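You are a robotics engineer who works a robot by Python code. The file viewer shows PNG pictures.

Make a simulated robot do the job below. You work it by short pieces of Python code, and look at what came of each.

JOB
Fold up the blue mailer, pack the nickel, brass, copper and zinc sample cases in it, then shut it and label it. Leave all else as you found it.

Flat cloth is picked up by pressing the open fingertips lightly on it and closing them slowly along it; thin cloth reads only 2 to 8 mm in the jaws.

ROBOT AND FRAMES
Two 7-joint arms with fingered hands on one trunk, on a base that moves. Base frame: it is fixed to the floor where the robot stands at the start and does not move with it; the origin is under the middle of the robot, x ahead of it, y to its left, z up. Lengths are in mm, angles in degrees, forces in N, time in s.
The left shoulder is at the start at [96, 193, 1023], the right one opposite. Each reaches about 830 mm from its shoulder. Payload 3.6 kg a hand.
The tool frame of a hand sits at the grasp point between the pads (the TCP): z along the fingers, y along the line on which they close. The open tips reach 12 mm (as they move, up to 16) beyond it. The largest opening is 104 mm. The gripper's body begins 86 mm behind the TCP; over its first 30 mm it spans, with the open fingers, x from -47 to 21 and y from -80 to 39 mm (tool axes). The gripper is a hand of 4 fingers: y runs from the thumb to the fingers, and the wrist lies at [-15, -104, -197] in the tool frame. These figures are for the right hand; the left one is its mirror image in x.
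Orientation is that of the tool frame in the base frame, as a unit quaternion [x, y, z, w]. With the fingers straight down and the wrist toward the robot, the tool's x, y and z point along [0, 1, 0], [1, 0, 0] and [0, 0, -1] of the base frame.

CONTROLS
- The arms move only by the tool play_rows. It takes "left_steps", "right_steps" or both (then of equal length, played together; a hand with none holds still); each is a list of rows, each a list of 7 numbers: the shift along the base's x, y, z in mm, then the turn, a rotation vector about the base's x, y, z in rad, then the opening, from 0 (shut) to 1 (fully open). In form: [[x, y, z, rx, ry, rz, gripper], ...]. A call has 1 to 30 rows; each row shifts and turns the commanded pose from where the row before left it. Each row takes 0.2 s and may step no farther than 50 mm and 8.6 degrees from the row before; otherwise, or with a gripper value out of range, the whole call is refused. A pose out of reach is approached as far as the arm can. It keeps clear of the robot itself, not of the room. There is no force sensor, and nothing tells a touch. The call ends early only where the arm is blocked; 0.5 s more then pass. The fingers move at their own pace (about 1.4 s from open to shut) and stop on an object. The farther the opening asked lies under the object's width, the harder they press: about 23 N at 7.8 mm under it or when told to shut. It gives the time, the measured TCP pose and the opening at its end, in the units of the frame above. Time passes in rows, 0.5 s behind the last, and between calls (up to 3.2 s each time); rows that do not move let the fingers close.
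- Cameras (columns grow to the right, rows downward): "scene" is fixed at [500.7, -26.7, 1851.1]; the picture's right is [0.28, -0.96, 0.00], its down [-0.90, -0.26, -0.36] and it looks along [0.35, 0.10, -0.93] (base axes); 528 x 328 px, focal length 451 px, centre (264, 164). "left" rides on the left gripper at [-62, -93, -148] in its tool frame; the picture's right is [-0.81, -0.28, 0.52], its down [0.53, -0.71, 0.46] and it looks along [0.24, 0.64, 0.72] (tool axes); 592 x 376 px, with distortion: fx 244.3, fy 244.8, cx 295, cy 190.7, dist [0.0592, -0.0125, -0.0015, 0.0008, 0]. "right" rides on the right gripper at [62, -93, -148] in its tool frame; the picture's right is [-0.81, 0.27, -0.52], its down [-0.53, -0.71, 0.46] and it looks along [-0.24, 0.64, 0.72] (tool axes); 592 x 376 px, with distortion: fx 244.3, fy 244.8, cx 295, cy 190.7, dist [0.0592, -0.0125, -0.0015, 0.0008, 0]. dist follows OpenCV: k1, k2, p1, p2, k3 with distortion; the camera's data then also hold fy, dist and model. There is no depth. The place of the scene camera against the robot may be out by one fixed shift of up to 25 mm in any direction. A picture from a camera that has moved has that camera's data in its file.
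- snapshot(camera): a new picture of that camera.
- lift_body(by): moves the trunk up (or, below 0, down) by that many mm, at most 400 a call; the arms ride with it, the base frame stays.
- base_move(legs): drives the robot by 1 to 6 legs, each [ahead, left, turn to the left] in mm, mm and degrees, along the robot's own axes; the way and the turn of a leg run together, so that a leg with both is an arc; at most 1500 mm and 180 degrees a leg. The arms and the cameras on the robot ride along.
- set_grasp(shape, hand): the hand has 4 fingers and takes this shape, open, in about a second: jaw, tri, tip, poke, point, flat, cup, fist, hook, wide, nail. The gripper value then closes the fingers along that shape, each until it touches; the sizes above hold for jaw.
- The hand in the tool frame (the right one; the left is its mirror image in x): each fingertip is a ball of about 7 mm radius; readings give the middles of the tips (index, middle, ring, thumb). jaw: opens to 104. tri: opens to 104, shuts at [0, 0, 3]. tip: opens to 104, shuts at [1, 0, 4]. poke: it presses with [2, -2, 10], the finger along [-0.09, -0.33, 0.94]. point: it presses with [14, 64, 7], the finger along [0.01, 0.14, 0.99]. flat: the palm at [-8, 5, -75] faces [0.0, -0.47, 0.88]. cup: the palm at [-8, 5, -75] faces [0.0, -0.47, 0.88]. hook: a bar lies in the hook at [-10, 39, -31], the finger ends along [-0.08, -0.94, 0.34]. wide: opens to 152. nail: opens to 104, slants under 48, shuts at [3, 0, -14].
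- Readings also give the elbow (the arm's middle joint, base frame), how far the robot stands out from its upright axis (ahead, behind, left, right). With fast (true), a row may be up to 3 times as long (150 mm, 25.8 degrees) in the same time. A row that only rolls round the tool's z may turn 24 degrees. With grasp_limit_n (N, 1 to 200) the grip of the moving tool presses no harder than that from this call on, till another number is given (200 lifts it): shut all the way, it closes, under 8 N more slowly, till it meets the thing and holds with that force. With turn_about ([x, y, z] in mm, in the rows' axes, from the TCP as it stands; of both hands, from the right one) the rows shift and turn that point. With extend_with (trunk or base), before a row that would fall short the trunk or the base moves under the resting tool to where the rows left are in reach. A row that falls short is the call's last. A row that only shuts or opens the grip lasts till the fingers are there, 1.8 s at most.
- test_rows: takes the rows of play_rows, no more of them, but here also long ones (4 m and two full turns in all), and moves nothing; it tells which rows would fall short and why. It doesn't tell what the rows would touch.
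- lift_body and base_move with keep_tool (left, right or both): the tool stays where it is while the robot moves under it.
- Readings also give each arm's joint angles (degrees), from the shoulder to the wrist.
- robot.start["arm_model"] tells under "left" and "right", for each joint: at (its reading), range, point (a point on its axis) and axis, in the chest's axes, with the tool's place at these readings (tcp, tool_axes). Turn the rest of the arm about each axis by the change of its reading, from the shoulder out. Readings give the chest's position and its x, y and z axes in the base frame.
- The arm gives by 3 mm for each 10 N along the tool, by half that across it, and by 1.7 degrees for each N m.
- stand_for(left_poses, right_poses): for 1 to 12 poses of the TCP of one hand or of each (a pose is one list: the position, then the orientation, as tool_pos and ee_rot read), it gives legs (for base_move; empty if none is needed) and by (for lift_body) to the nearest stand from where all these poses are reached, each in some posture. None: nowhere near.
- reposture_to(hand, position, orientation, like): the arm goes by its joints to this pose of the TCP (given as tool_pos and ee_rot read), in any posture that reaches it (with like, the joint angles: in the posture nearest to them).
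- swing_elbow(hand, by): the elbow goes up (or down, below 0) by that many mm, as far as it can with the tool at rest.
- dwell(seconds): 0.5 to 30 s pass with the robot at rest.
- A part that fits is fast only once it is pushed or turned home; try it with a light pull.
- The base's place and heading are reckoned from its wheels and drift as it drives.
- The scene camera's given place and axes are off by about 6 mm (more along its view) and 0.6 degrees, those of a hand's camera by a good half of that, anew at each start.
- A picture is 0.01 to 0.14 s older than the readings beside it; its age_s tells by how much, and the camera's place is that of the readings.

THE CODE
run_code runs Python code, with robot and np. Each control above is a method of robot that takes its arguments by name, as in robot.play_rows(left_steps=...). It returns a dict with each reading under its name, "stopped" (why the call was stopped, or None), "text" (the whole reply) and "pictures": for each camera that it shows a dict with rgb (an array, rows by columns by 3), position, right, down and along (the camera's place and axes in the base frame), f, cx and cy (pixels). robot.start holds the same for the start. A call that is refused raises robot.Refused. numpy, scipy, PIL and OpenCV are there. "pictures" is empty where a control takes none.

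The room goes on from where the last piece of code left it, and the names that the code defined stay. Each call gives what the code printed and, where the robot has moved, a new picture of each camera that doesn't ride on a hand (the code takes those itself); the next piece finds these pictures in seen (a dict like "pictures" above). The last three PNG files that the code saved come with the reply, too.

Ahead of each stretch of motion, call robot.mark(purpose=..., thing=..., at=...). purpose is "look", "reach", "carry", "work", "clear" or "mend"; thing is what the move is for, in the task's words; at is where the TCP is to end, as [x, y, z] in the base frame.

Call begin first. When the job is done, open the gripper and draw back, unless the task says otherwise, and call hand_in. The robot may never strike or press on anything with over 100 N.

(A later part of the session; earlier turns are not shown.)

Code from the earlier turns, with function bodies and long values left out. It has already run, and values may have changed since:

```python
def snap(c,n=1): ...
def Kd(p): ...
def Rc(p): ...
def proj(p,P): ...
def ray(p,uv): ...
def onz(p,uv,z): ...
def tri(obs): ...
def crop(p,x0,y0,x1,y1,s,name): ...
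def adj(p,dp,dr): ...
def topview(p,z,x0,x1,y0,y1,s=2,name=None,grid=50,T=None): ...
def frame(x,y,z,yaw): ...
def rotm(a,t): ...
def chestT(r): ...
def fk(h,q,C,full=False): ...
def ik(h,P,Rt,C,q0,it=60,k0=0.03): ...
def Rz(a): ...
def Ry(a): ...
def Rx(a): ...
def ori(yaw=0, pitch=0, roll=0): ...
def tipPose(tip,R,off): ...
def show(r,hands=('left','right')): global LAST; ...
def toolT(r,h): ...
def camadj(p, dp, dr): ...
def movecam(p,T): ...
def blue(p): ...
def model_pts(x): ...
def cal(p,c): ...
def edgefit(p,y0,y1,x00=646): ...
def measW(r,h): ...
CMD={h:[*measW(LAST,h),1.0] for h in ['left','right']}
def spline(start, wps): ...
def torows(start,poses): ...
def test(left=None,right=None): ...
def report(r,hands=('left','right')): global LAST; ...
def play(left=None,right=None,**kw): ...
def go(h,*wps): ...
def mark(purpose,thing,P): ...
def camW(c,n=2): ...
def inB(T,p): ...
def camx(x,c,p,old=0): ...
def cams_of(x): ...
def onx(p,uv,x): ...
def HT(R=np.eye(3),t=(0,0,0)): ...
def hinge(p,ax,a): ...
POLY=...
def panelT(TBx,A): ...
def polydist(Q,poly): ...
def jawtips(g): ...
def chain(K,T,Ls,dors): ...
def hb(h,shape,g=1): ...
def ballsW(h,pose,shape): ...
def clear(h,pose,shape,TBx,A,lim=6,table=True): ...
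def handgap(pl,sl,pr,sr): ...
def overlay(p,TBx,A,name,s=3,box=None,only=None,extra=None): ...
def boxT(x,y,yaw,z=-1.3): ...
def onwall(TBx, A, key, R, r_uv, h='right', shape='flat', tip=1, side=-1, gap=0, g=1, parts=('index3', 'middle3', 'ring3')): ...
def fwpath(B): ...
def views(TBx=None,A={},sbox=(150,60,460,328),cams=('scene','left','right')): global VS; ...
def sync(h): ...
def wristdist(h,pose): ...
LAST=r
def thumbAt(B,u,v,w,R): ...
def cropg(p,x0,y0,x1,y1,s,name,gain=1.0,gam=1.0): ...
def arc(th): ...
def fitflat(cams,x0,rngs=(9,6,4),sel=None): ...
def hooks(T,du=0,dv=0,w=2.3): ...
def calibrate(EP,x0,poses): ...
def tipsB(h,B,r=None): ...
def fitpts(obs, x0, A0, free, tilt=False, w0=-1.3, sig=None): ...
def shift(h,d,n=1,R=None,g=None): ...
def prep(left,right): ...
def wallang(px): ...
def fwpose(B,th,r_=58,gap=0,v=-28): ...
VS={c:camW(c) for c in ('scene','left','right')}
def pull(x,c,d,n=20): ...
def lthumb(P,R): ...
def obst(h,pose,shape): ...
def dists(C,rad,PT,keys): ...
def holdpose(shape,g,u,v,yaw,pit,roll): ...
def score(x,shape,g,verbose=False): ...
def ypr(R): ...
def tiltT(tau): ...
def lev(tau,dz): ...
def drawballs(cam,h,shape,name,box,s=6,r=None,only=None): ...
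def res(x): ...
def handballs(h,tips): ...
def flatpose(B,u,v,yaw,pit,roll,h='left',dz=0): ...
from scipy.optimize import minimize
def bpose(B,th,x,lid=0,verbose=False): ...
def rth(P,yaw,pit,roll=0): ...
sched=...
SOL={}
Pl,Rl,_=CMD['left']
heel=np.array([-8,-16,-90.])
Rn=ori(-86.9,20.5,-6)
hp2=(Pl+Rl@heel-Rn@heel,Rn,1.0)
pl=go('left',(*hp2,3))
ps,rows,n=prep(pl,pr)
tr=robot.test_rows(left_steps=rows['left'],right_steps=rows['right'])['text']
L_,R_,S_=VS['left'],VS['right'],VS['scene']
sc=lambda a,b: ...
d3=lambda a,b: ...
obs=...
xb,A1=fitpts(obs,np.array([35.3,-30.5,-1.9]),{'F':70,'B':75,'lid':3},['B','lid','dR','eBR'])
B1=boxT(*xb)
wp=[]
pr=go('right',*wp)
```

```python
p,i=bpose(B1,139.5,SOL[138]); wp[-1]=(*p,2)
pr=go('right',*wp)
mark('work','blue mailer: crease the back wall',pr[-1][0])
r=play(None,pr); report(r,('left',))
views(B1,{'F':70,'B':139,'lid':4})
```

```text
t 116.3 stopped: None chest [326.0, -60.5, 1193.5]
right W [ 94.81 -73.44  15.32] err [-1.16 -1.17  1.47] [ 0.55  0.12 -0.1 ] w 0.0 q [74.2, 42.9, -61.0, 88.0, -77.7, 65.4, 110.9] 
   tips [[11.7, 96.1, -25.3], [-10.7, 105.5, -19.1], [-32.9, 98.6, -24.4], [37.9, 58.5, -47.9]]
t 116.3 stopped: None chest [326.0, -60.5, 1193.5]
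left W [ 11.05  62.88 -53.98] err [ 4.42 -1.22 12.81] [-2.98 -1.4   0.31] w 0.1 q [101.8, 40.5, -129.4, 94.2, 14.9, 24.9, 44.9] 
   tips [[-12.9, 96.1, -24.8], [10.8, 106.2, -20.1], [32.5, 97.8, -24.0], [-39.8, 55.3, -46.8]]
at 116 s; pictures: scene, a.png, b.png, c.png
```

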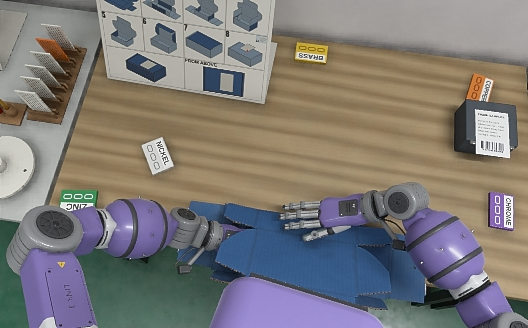

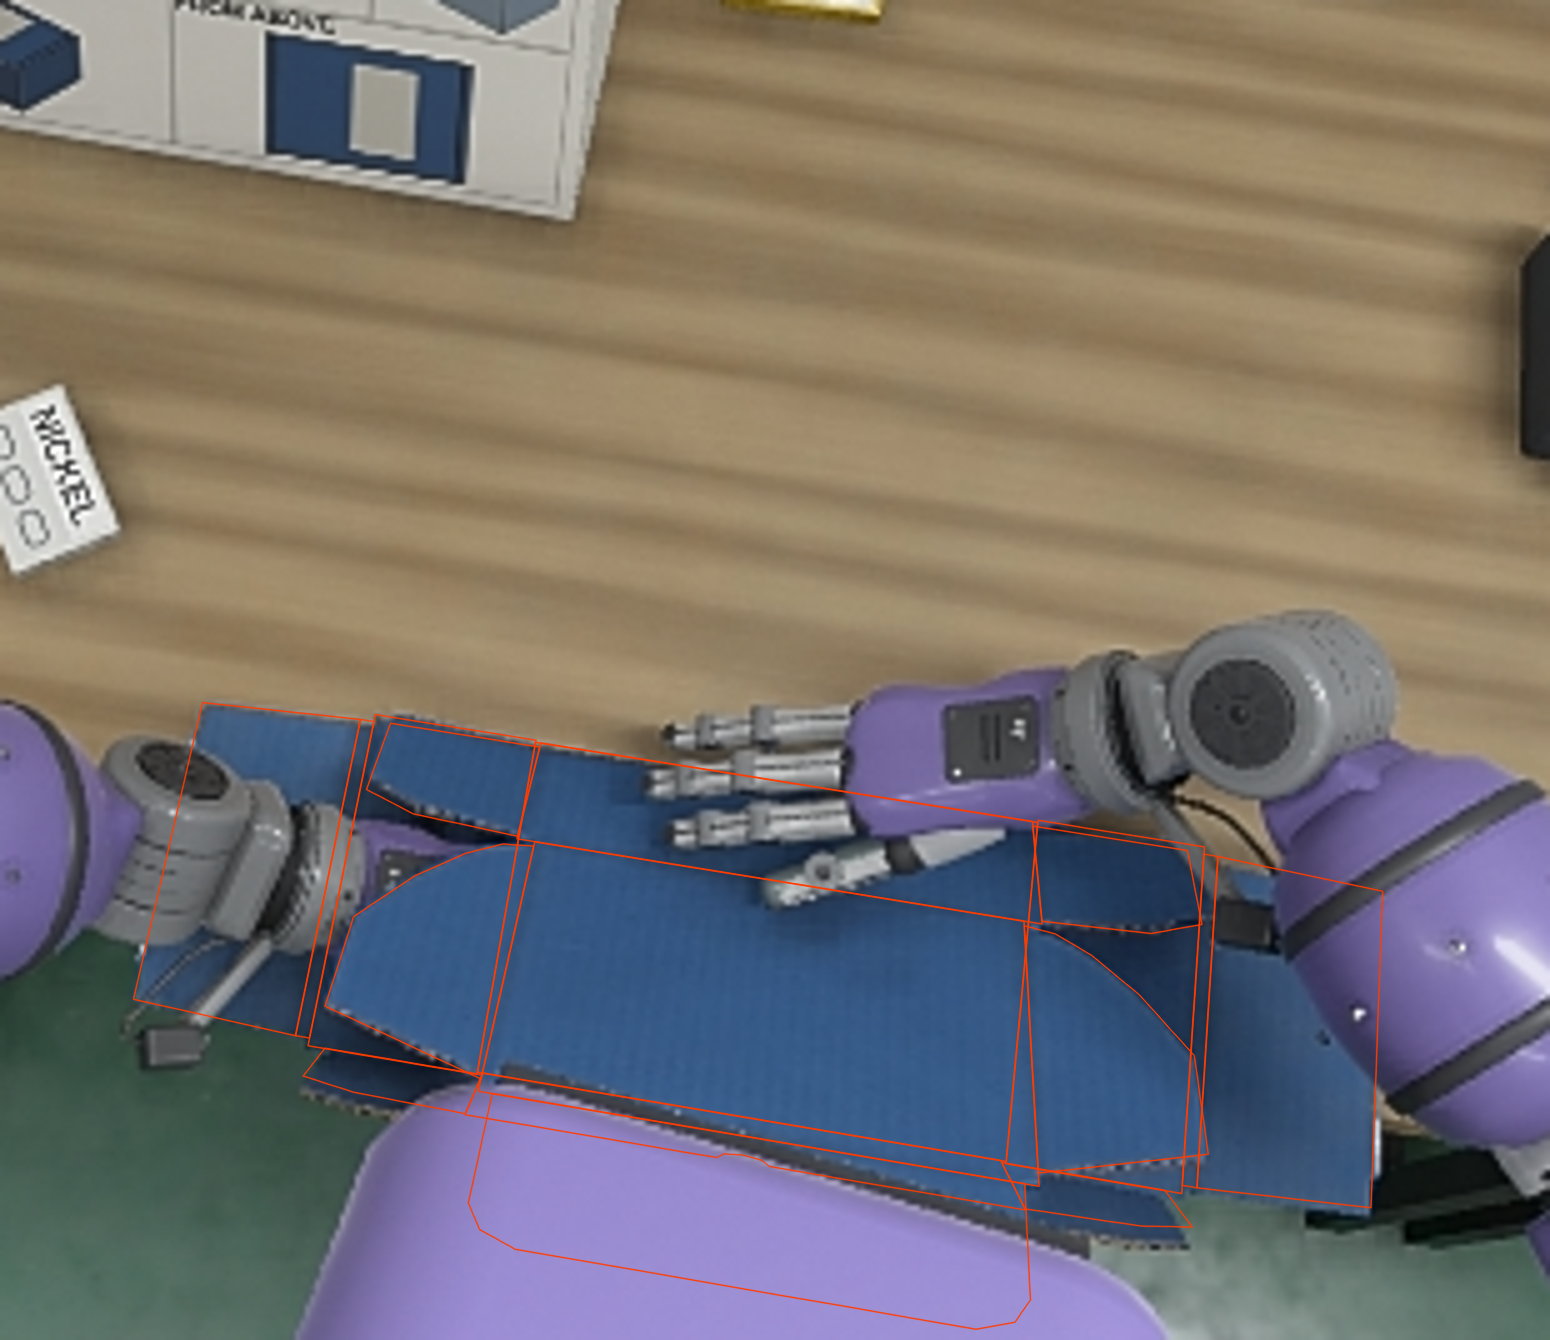

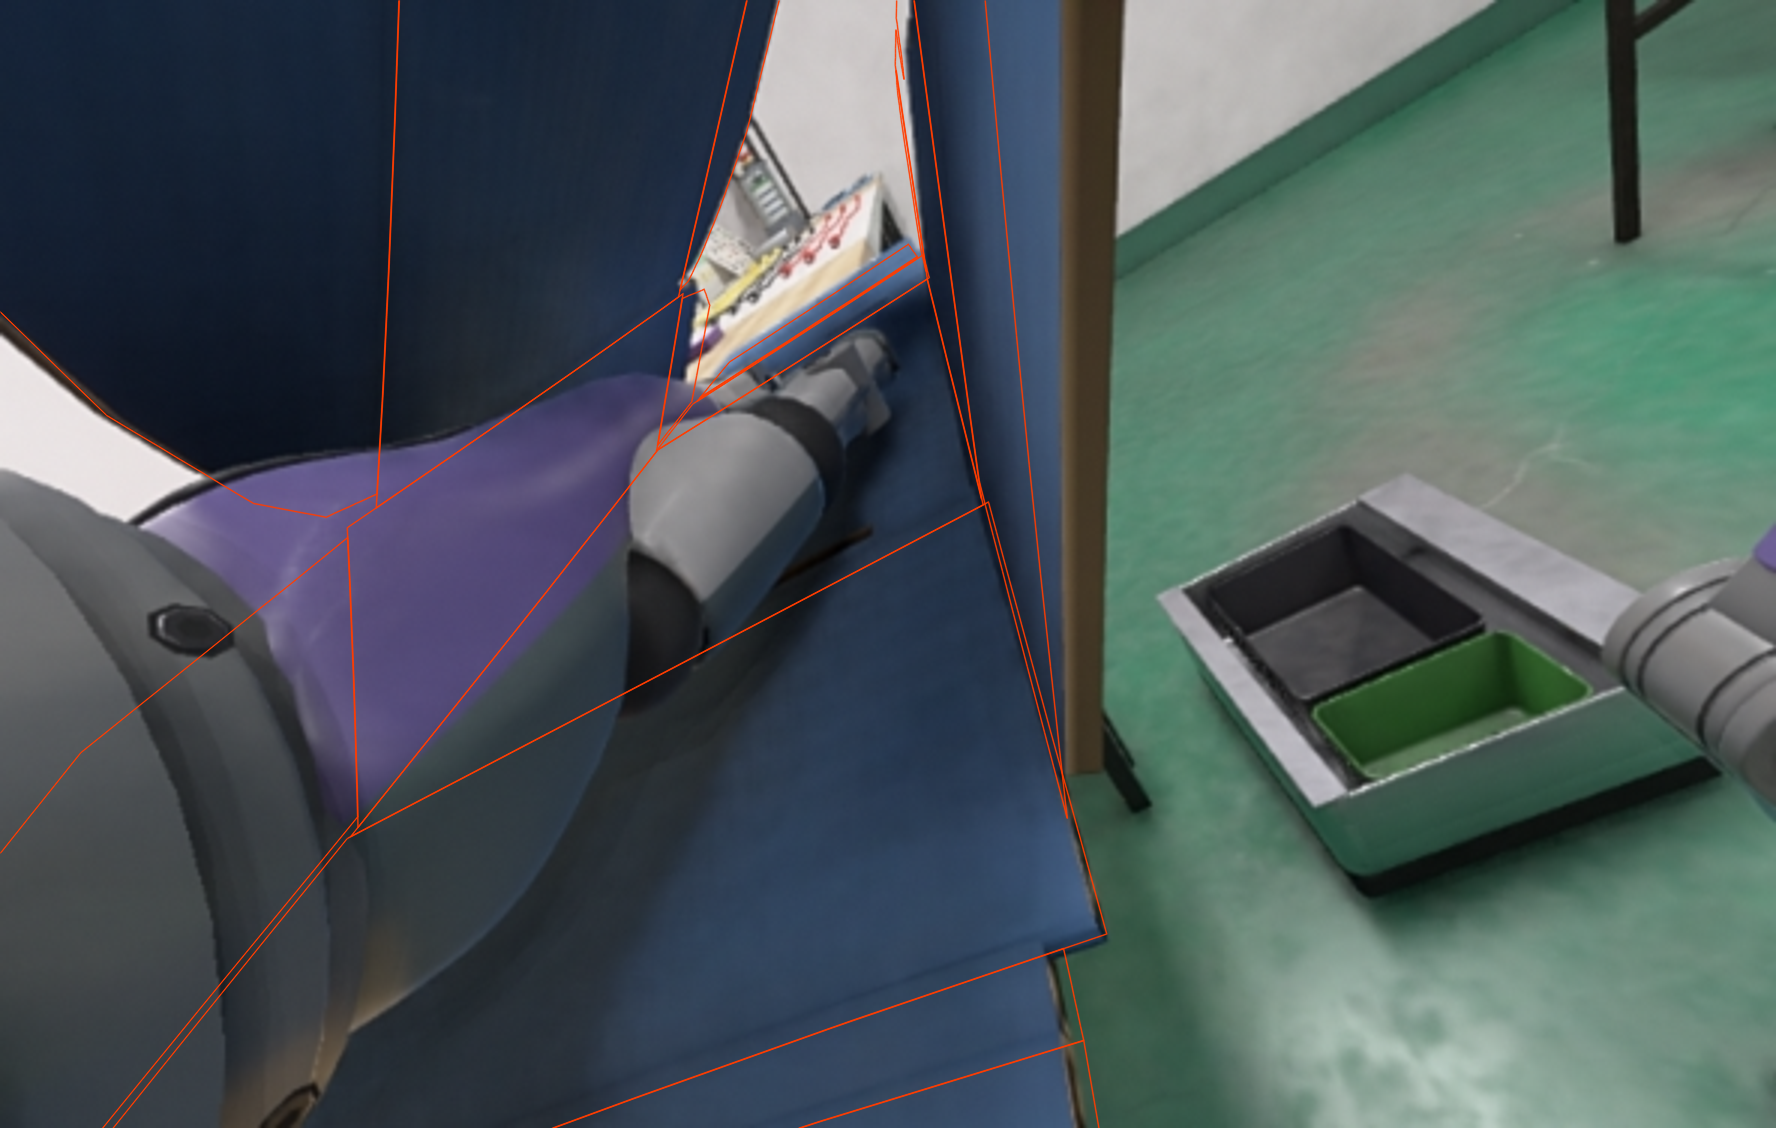

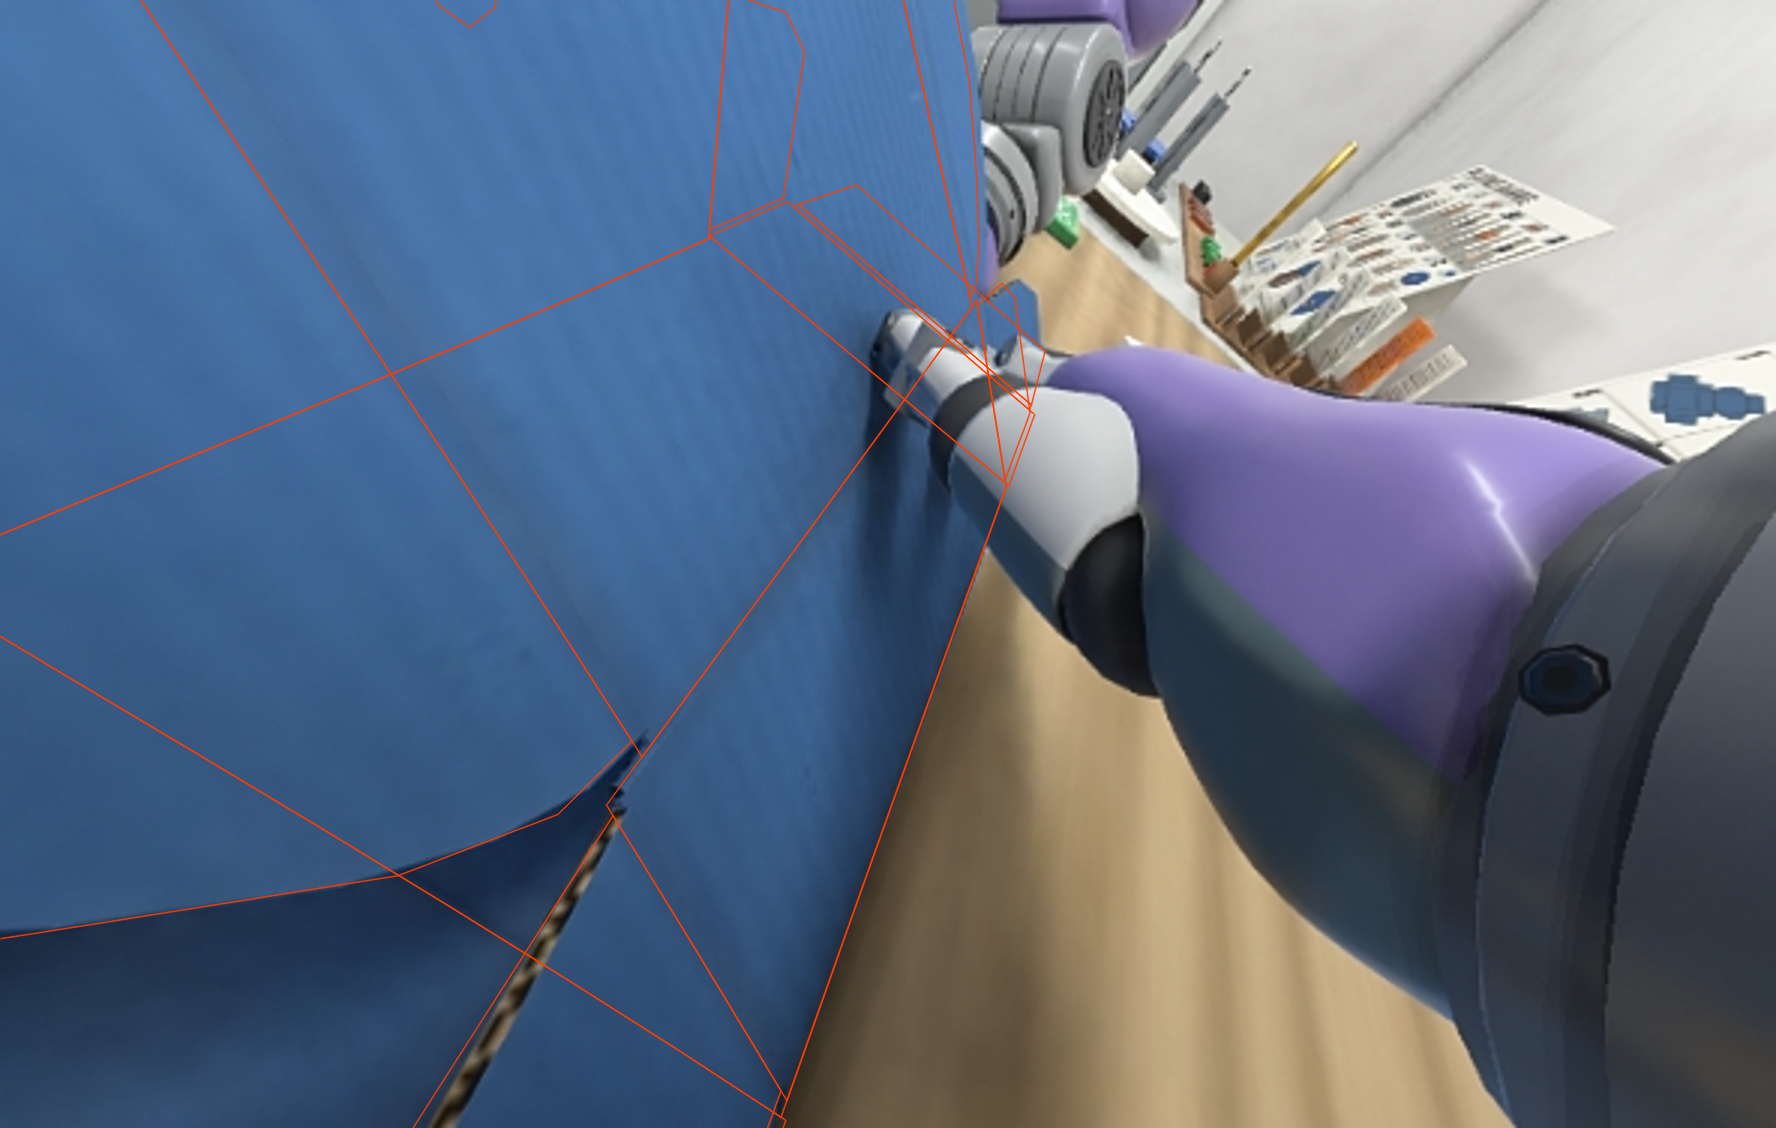

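```python
def edgepos(c,row=20,x0=345,x1=390):
    a=c['rgb'][row-6:row+6,x0:x1].astype(float).mean((0,2)); d=np.diff(a); k=np.argmax(d); w=d[k-2:k+3]; return x0+1+(w*np.arange(k-2,k+3)).sum()/w.sum()
e0=edgepos(VS['left'])
r=robot.dwell(seconds=8); report(r)
c=camW('left'); print(e0,edgepos(c), VS['left']['position'],c['position'])
overlay(c,B1,{'F':64,'B':139,'lid':4},'b.png')
```

```text
t 124.3 stopped: None chest [325.6, -60.4, 1194.4]
left W [ 11.03  62.78 -53.58] err [ 4.4  -1.32 13.21] [-3.1  -1.53  0.22] w 0.1 q [101.8, 40.6, -129.4, 94.3, 14.9, 24.8, 44.8] 
   tips [[-12.9, 96.1, -24.8], [11.7, 105.6, -19.9], [32.5, 97.8, -24.0], [-39.8, 55.3, -46.8]]
right W [ 94.64 -73.21  14.82] err [-1.33 -0.94  0.97] [ 0.44  0.25 -0.32] w 0.0 q [74.2, 42.8, -61.0, 88.0, -77.7, 65.4, 111.1] 
   tips [[11.7, 96.1, -25.3], [-10.7, 105.5, -19.1], [-32.9, 98.6, -24.4], [39.2, 56.7, -47.5]]
374.0998858447489 373.45641646489105 [-51.29 203.04  50.84] [-51.5  202.97  51.05]
at 124 s; pictures: scene, b.png
```

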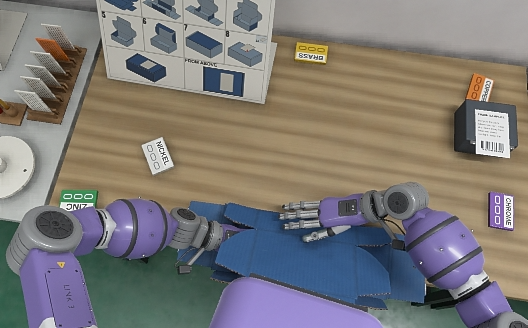

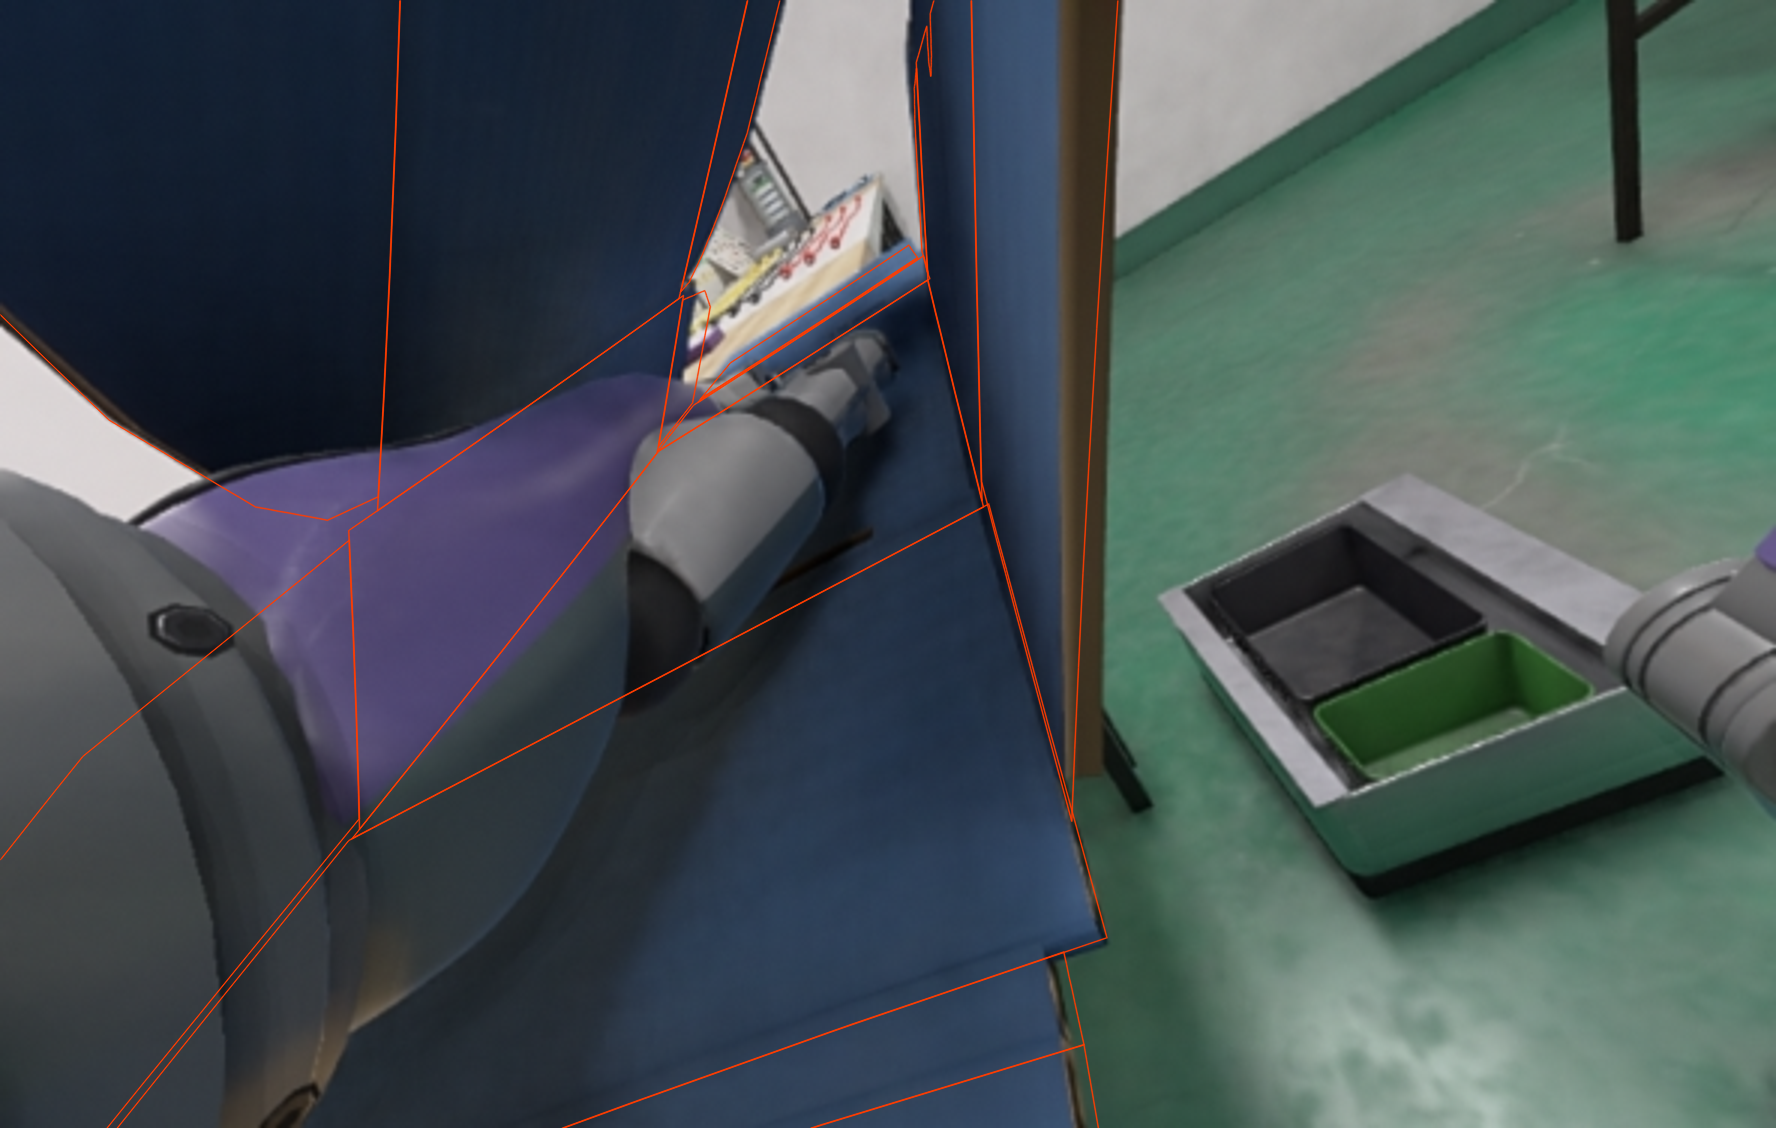

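```python
def earpose(B,A,key,e,yaw,pit,ref,r_,s_,h='right',gap=0,roll=0,shape='flat',g=1.0):
    A=dict(A); A[key]=e; T=panelT(B,A)[key]; o,nm=hb(h,shape,g); R=B[:3,:3]@ori(yaw,pit,roll)
    tp=sum(w*o[nm==k][-1,:3] for k,w in ref.items())
    su=1 if key[1]=='B' else -1; sv=1 if key[2]=='L' else -1
    P=inB(T,[su*(77.5+r_),sv*(116.5+s_),-8.5])-R@tp
    Q=(o[:,:3]@R.T+P-T[:3,3])@T[:3,:3]; d=polydist(Q[:,:2],POLY[key]); ok=(d<o[:,3])&(Q[:,2]<25)
    need=np.where(ok,np.sqrt(np.maximum(o[:,3]**2-d**2,0))+1.5+Q[:,2],-1e3); j=np.argmax(need)
    P=P-T[:3,2]*(need[j]+gap)
    return (P,R,g),(str(nm[j]),round(abs(Q[j,0])-77.5),round(abs(Q[j,1])-116.5))
A1={'F':66,'B':68,'lid':2}
e0,i=earpose(B1,A1,'eBR',0,78,12,{'index3':1},27,50,gap=10); print(e0[0],i,wristdist('right',e0))
wp=[(*bpose(B1,118,[99,8,0,95,-14])[0],3),(*bpose(B1,92,[95,11,0,92,-55])[0],3),(*bpose(B1,70,[84,14,0,72,-115])[0],3),(*bpose(B1,58,[74,13,0,42,-185])[0],3),(*e0,3)]
pr=go('right',*wp)
for p in pr: print(p[0].round(0),ypr(p[1]),wristdist('right',p),clear('right',p,'flat',B1,A1,lim=9),obst('right',p,'flat'))
test(None,pr)
```

```text
[ 144.   -285.02  -29.6 ] ('index2', 40, 79) 560
[103. -74.  20.] [97.8  8.  -0. ] 479 {'B': (6.9, 'ring3', 'in'), 'lid': (4.8, 'palm', 'in'), 'dR': (-1.7, 'wrist', 'in')} {}
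[115. -79.  29.] [98.6  8.  -0. ] 489 {'B': (0.4, 'ring3', 'in'), 'lid': (-4.2, 'palm', 'in'), 'dR': (-10.0, 'wrist', 'in')} {}
[127. -85.  33.] [99.  8.  0.] 500 {'B': (-7.0, 'ring3', 'out'), 'lid': (-14.1, 'palm', 'in'), 'dR': (-19.2, 'wrist', 'in')} {}
[141. -95.  34.] [98.4  8.6  0. ] 513 {'B': (-1.7, 'middle3', 'in'), 'lid': (-14.6, 'palm', 'out'), 'dR': (-30.8, 'wrist', 'in')} {}
[ 155. -110.   35.] [96.9  9.8  0. ] 527 {'B': (0.2, 'middle3', 'out'), 'lid': (-17.3, 'palm', 'out'), 'dR': (-37.0, 'wrist', 'out')} {}
[ 166. -127.   35.] [95. 11.  0.] 538 {'B': (-1.6, 'index3', 'out'), 'lid': (-9.6, 'palm', 'in'), 'dR': (-20.7, 'palm', 'in')} {}
[ 175. -146.   29.] [92.1 12.2 -0. ] 547 {'B': (7.2, 'index3', 'out'), 'lid': (-9.9, 'index1', 'out'), 'dR': (-16.2, 'palm', 'out')} {}
[ 182. -168.   17.] [88.  13.4 -0. ] 555 {'B': (-3.9, 'th3', 'in'), 'lid': (-9.3, 'th3', 'in'), 'eBR': (2.6, 'th2', 'out'), 'dR': (-11.0, 'th2', 'out')} {}
[ 184. -192.    5.] [84. 14.  0.] 561 {'B': (-2.5, 'th3', 'out'), 'lid': (2.0, 'th3', 'out'), 'eBR': (-2.3, 'th3', 'out'), 'dR': (1.6, 'th3', 'out')} {}
[ 182. -220.   -9.] [79.9 13.8  0. ] 564 {'eBR': (2.0, 'th2', 'out')} {}
[ 178. -249.  -22.] [75.8 13.4  0. ] 567 {'eBR': (5.7, 'th2', 'out')} {}
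[ 172. -268.  -29.] [74. 13.  0.] 568 {'eBR': (7.1, 'th3', 'out'), 'table': (8.6, 'middle3')} {}
[ 163. -277.  -29.] [74.7 12.6 -0. ] 566 {'eBR': (0.8, 'th3', 'out'), 'table': (7.4, 'middle3')} {}
[ 152. -283.  -29.] [76.1 12.2 -0. ] 562 {'eBR': (3.8, 'th3', 'in'), 'table': (6.5, 'middle3')} {}
[ 144. -285.  -30.] [77.5 12.   0. ] 560 {'eBR': (8.2, 'index2', 'out'), 'table': (5.9, 'middle3')} {}
every row is in reach
right fingertips at the last pose, as now bent (base frame): [[828.0, -213.0, 817.0], [852.0, -204.0, 814.0], [873.0, -214.0, 816.0], [796.0, -253.0, 830.0]]
at 124 s; pictures: scene
```

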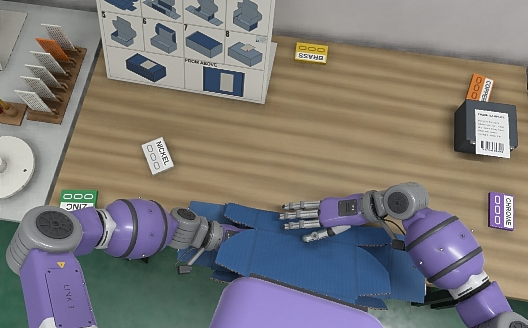

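```python
wp=[(*bpose(B1,118,[99,8,0,95,-14])[0],3),(*bpose(B1,92,[95,11,0,92,-55])[0],3),(*bpose(B1,68,[84,14,0,76,-115])[0],3),(*bpose(B1,58,[76,14,0,52,-200])[0],4)]
pr=go('right',*wp)
for p in pr[-5:]: print(p[0].round(0),ypr(p[1]),wristdist('right',p),clear('right',p,'flat',B1,A1,lim=9),obst('right',p,'flat'))
mark('reach','blue mailer: let the lid back, on to the back right ear',pr[-1][0])
r=play(None,pr)
views(B1,A1)
```

```text
[ 188. -192.    7.] [84. 14.  0.] 564 {'B': (-0.0, 'th3', 'out'), 'lid': (2.4, 'th3', 'out'), 'eBR': (0.2, 'th3', 'out'), 'dR': (1.4, 'th3', 'out')} {}
[ 184. -216.    3.] [81.3 14.   0. ] 563 {'eBR': (-0.5, 'th3', 'out')} {}
[ 173. -243.   -0.] [78.9 14.   0. ] 560 {'eBR': (-7.1, 'th3', 'out')} {}
[ 161. -267.   -3.] [77. 14.  0.] 556 {'eBR': (-3.4, 'th3', 'in')} {}
[ 151. -281.   -4.] [76. 14.  0.] 553 {'eBR': (8.3, 'index2', 'out')} {}
t 127.5 stopped: None chest [325.6, -60.3, 1194.4]
right W [ 148.6  -280.02   -4.08] err [-2.78  0.95 -0.52] [ 0.18 -0.45  0.09] w 0.0 q [68.8, 51.9, -48.4, 58.7, -60.8, 71.2, 87.4] 
   tips [[11.7, 96.1, -25.3], [-10.7, 105.5, -19.1], [-32.9, 98.6, -24.4], [41.0, 55.9, -46.8]]
at 128 s; pictures: scene, a.png, b.png, c.png
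```

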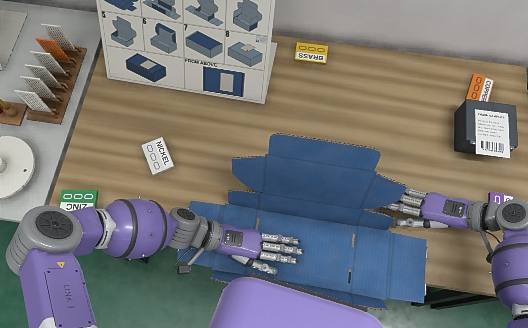

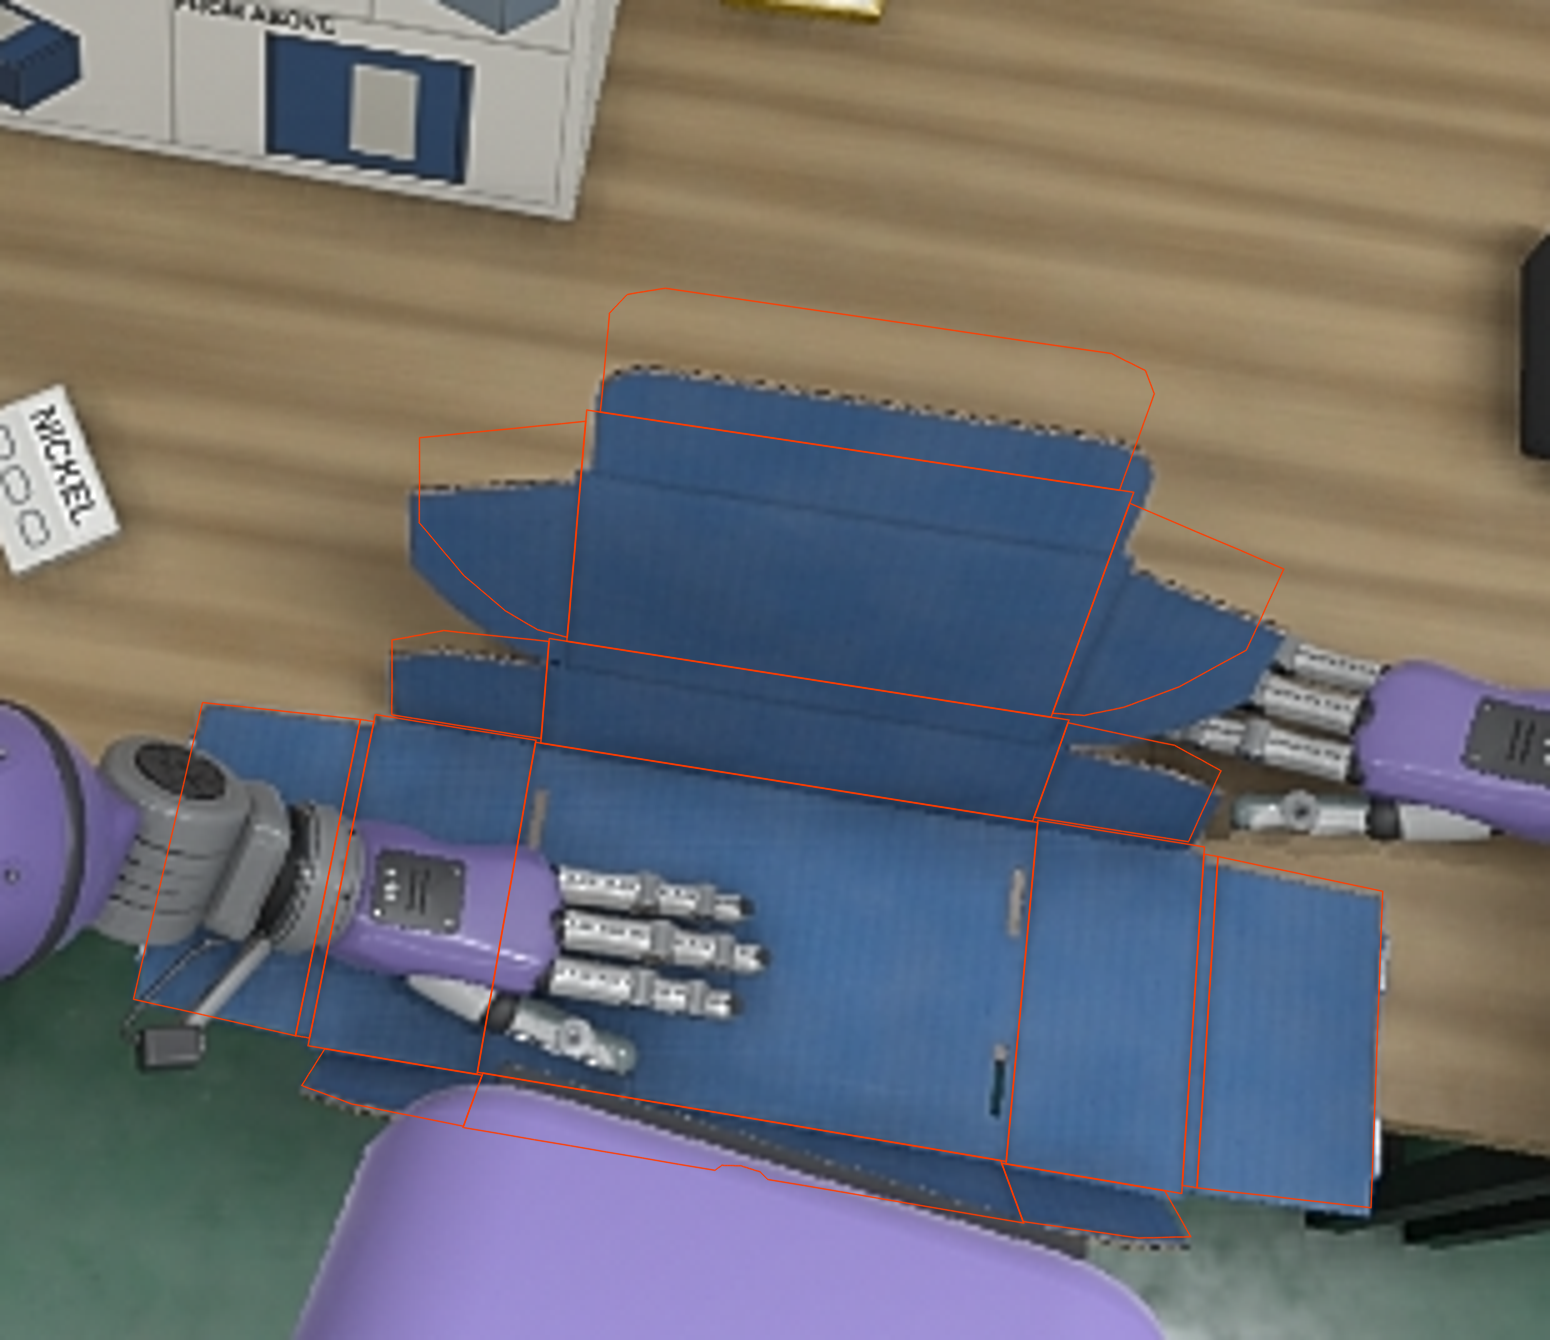

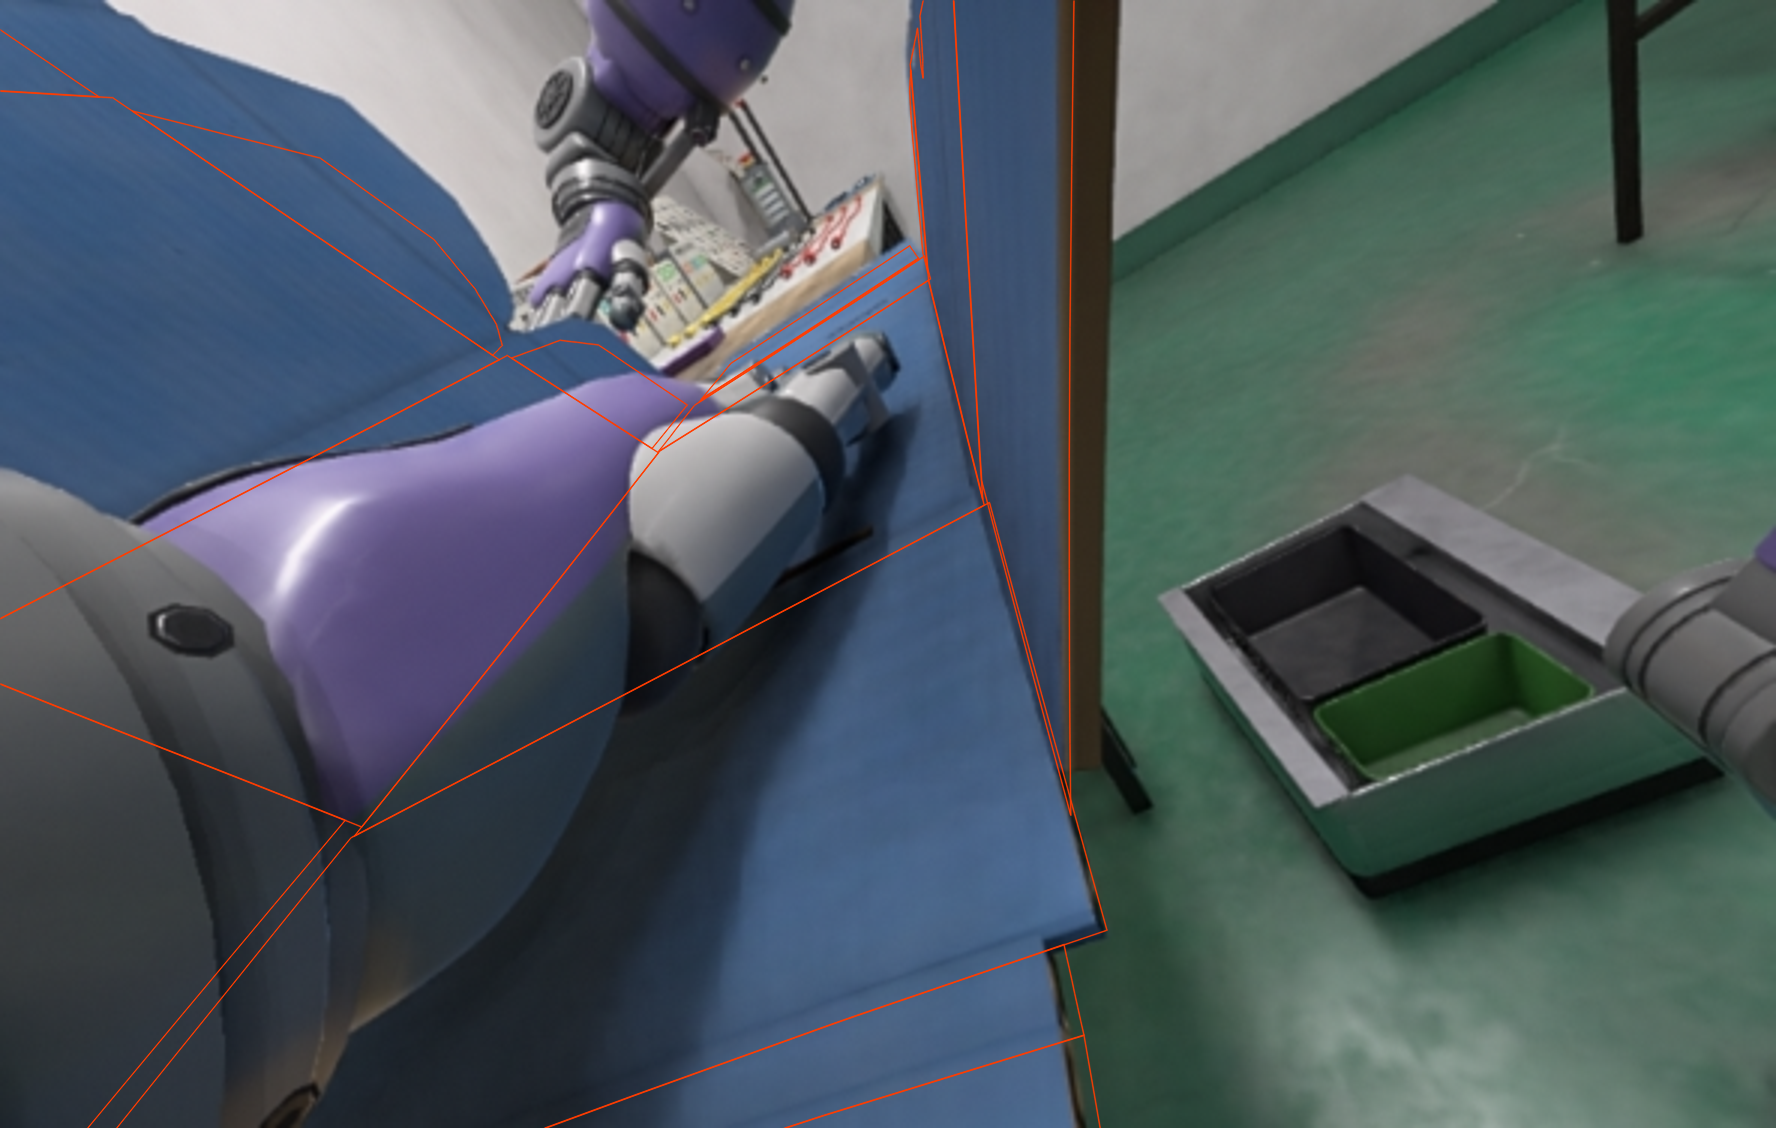

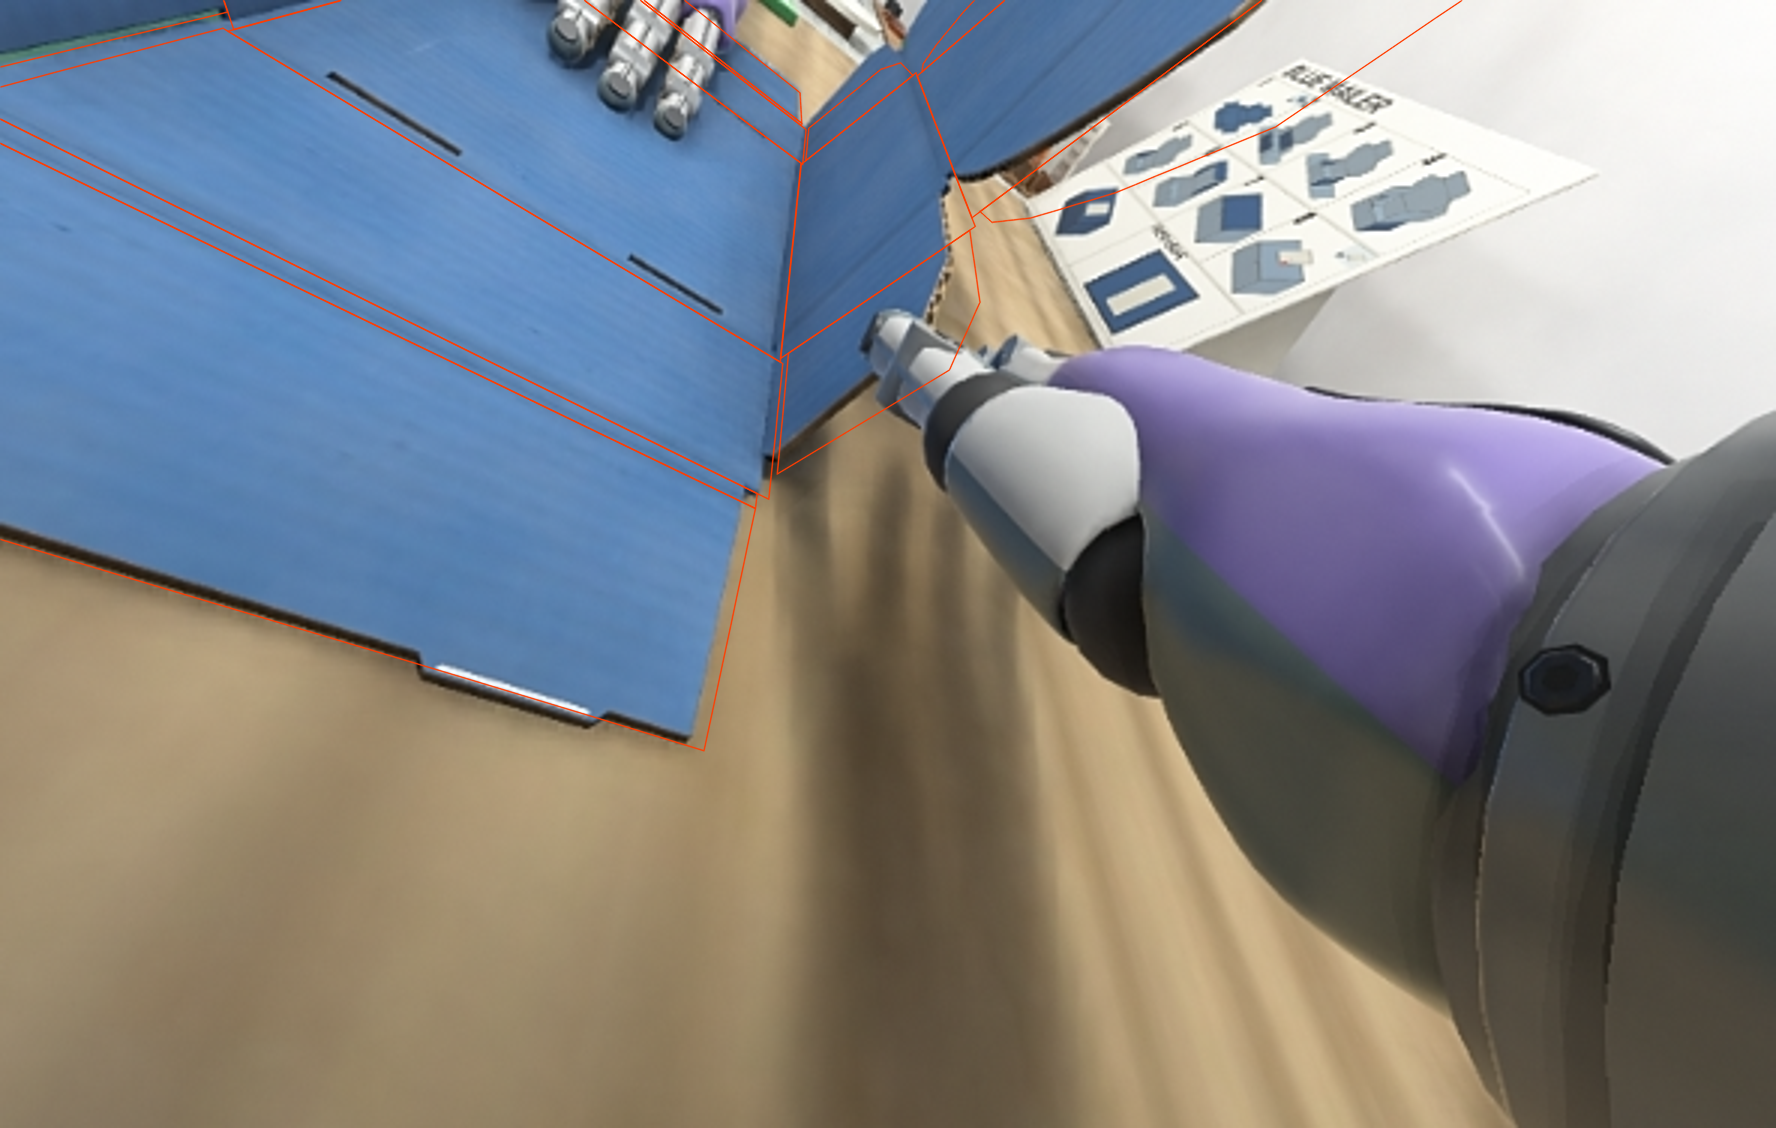

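```python
L_,R_,S_=VS['left'],VS['right'],VS['scene']
obs=[(R_,'iR',(71,-279,1.5),d3(692,735)),(R_,'oR',(78.5,-196.5,1.5),d3(758,489)),(R_,'base',(-57,-108.8,1.5),d3(333,72)),(R_,'base',(57,-108.8,1.5),d3(723,310)),
 (L_,'oL',(-78.5,196.5,1.5),d3(1098,922)),(R_,'B',(155,-116.5,1.5),d3(942,186)),(S_,'iR',(71,-279,1.5),sc(1385,898)),(S_,'dL',(274.5,176,0),sc(410,492)),(S_,'lid',(305.5,108.5,0),sc(577,472)),(S_,'eBL',(136.5,188.3,0),sc(390,656)),(S_,'dR',(274.5,-176,0),sc(1286,633)),
 (S_,'eFR',(-136.5,-188.3,0),sc(1188,1243)),(S_,'eFL',(-136.5,188.3,0),sc(304,1091)),(L_,'eFL',(-81,188.3,0),d3(1086,770))]
xb,A1=fitpts(obs,np.array([37.9,-29,-0.45]),{'F':66,'B':77,'lid':1},['B','lid','F'])
B1=boxT(*xb)
def sweep(B,A,key,tab,h='right',other=None):
    out=[]
    for e,yaw,pit,ref,r_,s_,n in tab:
        p,i=earpose(B,A,key,e,yaw,pit,ref,r_,s_,h=h); out.append((*p,n)); Ae=dict(A); Ae[key]=e
        print(e,p[0].round(0),i,wristdist(h,p),{k:v for k,v in clear(h,p,'flat',B,Ae,lim=12).items() if k!=key},handgap((*measW(LAST,'left'),1.0),'flat',p,'flat')[0] if h=='right' else '')
    return out
I,M,Rg={'index3':1},{'middle3':1},{'ring3':1}
tabB=[(0,80,13,I,36,48,2),(35,80,12,I,32,56,2),(70,74,10,I,28,60,2),(100,62,8,M,26,45,2),(130,46,6,M,26,50,2),(155,38,4,M,26,54,2)]
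wB=sweep(B1,A1,'eBR',tabB)
```

```text
pose [36.04, -29.15, -0.78] {'B': 76.8, 'lid': 0.7, 'F': 64.7} res [-1.0, 2.8, 1.0, 0.8, 0.4, -1.0, 0.4, -0.2, 3.8, -0.9, 0.9, -0.5, -0.2, -0.0, -0.5, -0.2, -0.3, 0.3, -0.3, 0.3, 0.3, -0.4, 0.0, 0.7, -0.9, -0.2, -1.6, 14.8]
0 [ 132. -283.  -14.] ('index2', 51, 77) 549 {} 187.2
35 [  89. -286.   -7.] ('index3', 32, 56) 512 {} 172.2
70 [  51. -264.   -1.] ('index3', 28, 60) 454 {} 143.5
100 [  15. -231.    2.] ('middle3', 26, 45) 384 {} 112.5
130 [  -4. -186.    5.] ('middle3', 26, 50) 318 {} 82.4
155 [   0. -155.    6.] ('middle3', 26, 54) 299 {} 66.5
at 128 s; pictures: none, as the robot has not moved
```

```python
tabB=[(0,78,13,I,40,48,1),(35,80,12,I,32,56,2),(70,74,10,I,28,60,2),(100,62,8,M,26,45,2),(135,46,6,M,24,52,3)]
wB=sweep(B1,A1,'eBR',tabB)
pr=go('right',*wB)
ps,rows,n=prep(None,pr); tr=robot.test_rows(right_steps=rows['right'])['text']; print(n,tr[:100])
if 'every row' in tr:
    mark('work','blue mailer: fold the back right ear in',pr[-1][0])
    r=play(None,pr)
    views(B1,{**A1,'eBR':135})
```

```text
0 [ 131. -283.  -11.] ('index2', 54, 77) 542 {} 188.5
35 [  89. -286.   -7.] ('index3', 32, 56) 512 {} 172.2
70 [  51. -264.   -1.] ('index3', 28, 60) 454 {} 143.5
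100 [  15. -231.    2.] ('middle3', 26, 45) 384 {} 112.5
135 [  -3. -181.    3.] ('middle3', 24, 52) 318 {} 77.1
10 every row is in reach
right fingertips at the last pose, as now bent (base frame): [[718.0, -138.0, 
t 130.4 stopped: None chest [324.7, -61.1, 1195.8]
right W [  -6.73 -182.49    3.42] err [-3.27 -1.65  0.44] [ 0.12 -0.37  0.02] w 96.2 q [9.9, 60.8, -11.0, 127.6, -122.6, 43.7, 169.3] 
   tips [[11.7, 96.1, -25.3], [-10.0, 105.8, -19.6], [-32.9, 98.6, -24.4], [41.0, 55.9, -46.8]]
at 131 s; pictures: scene, a.png, b.png, c.png
```

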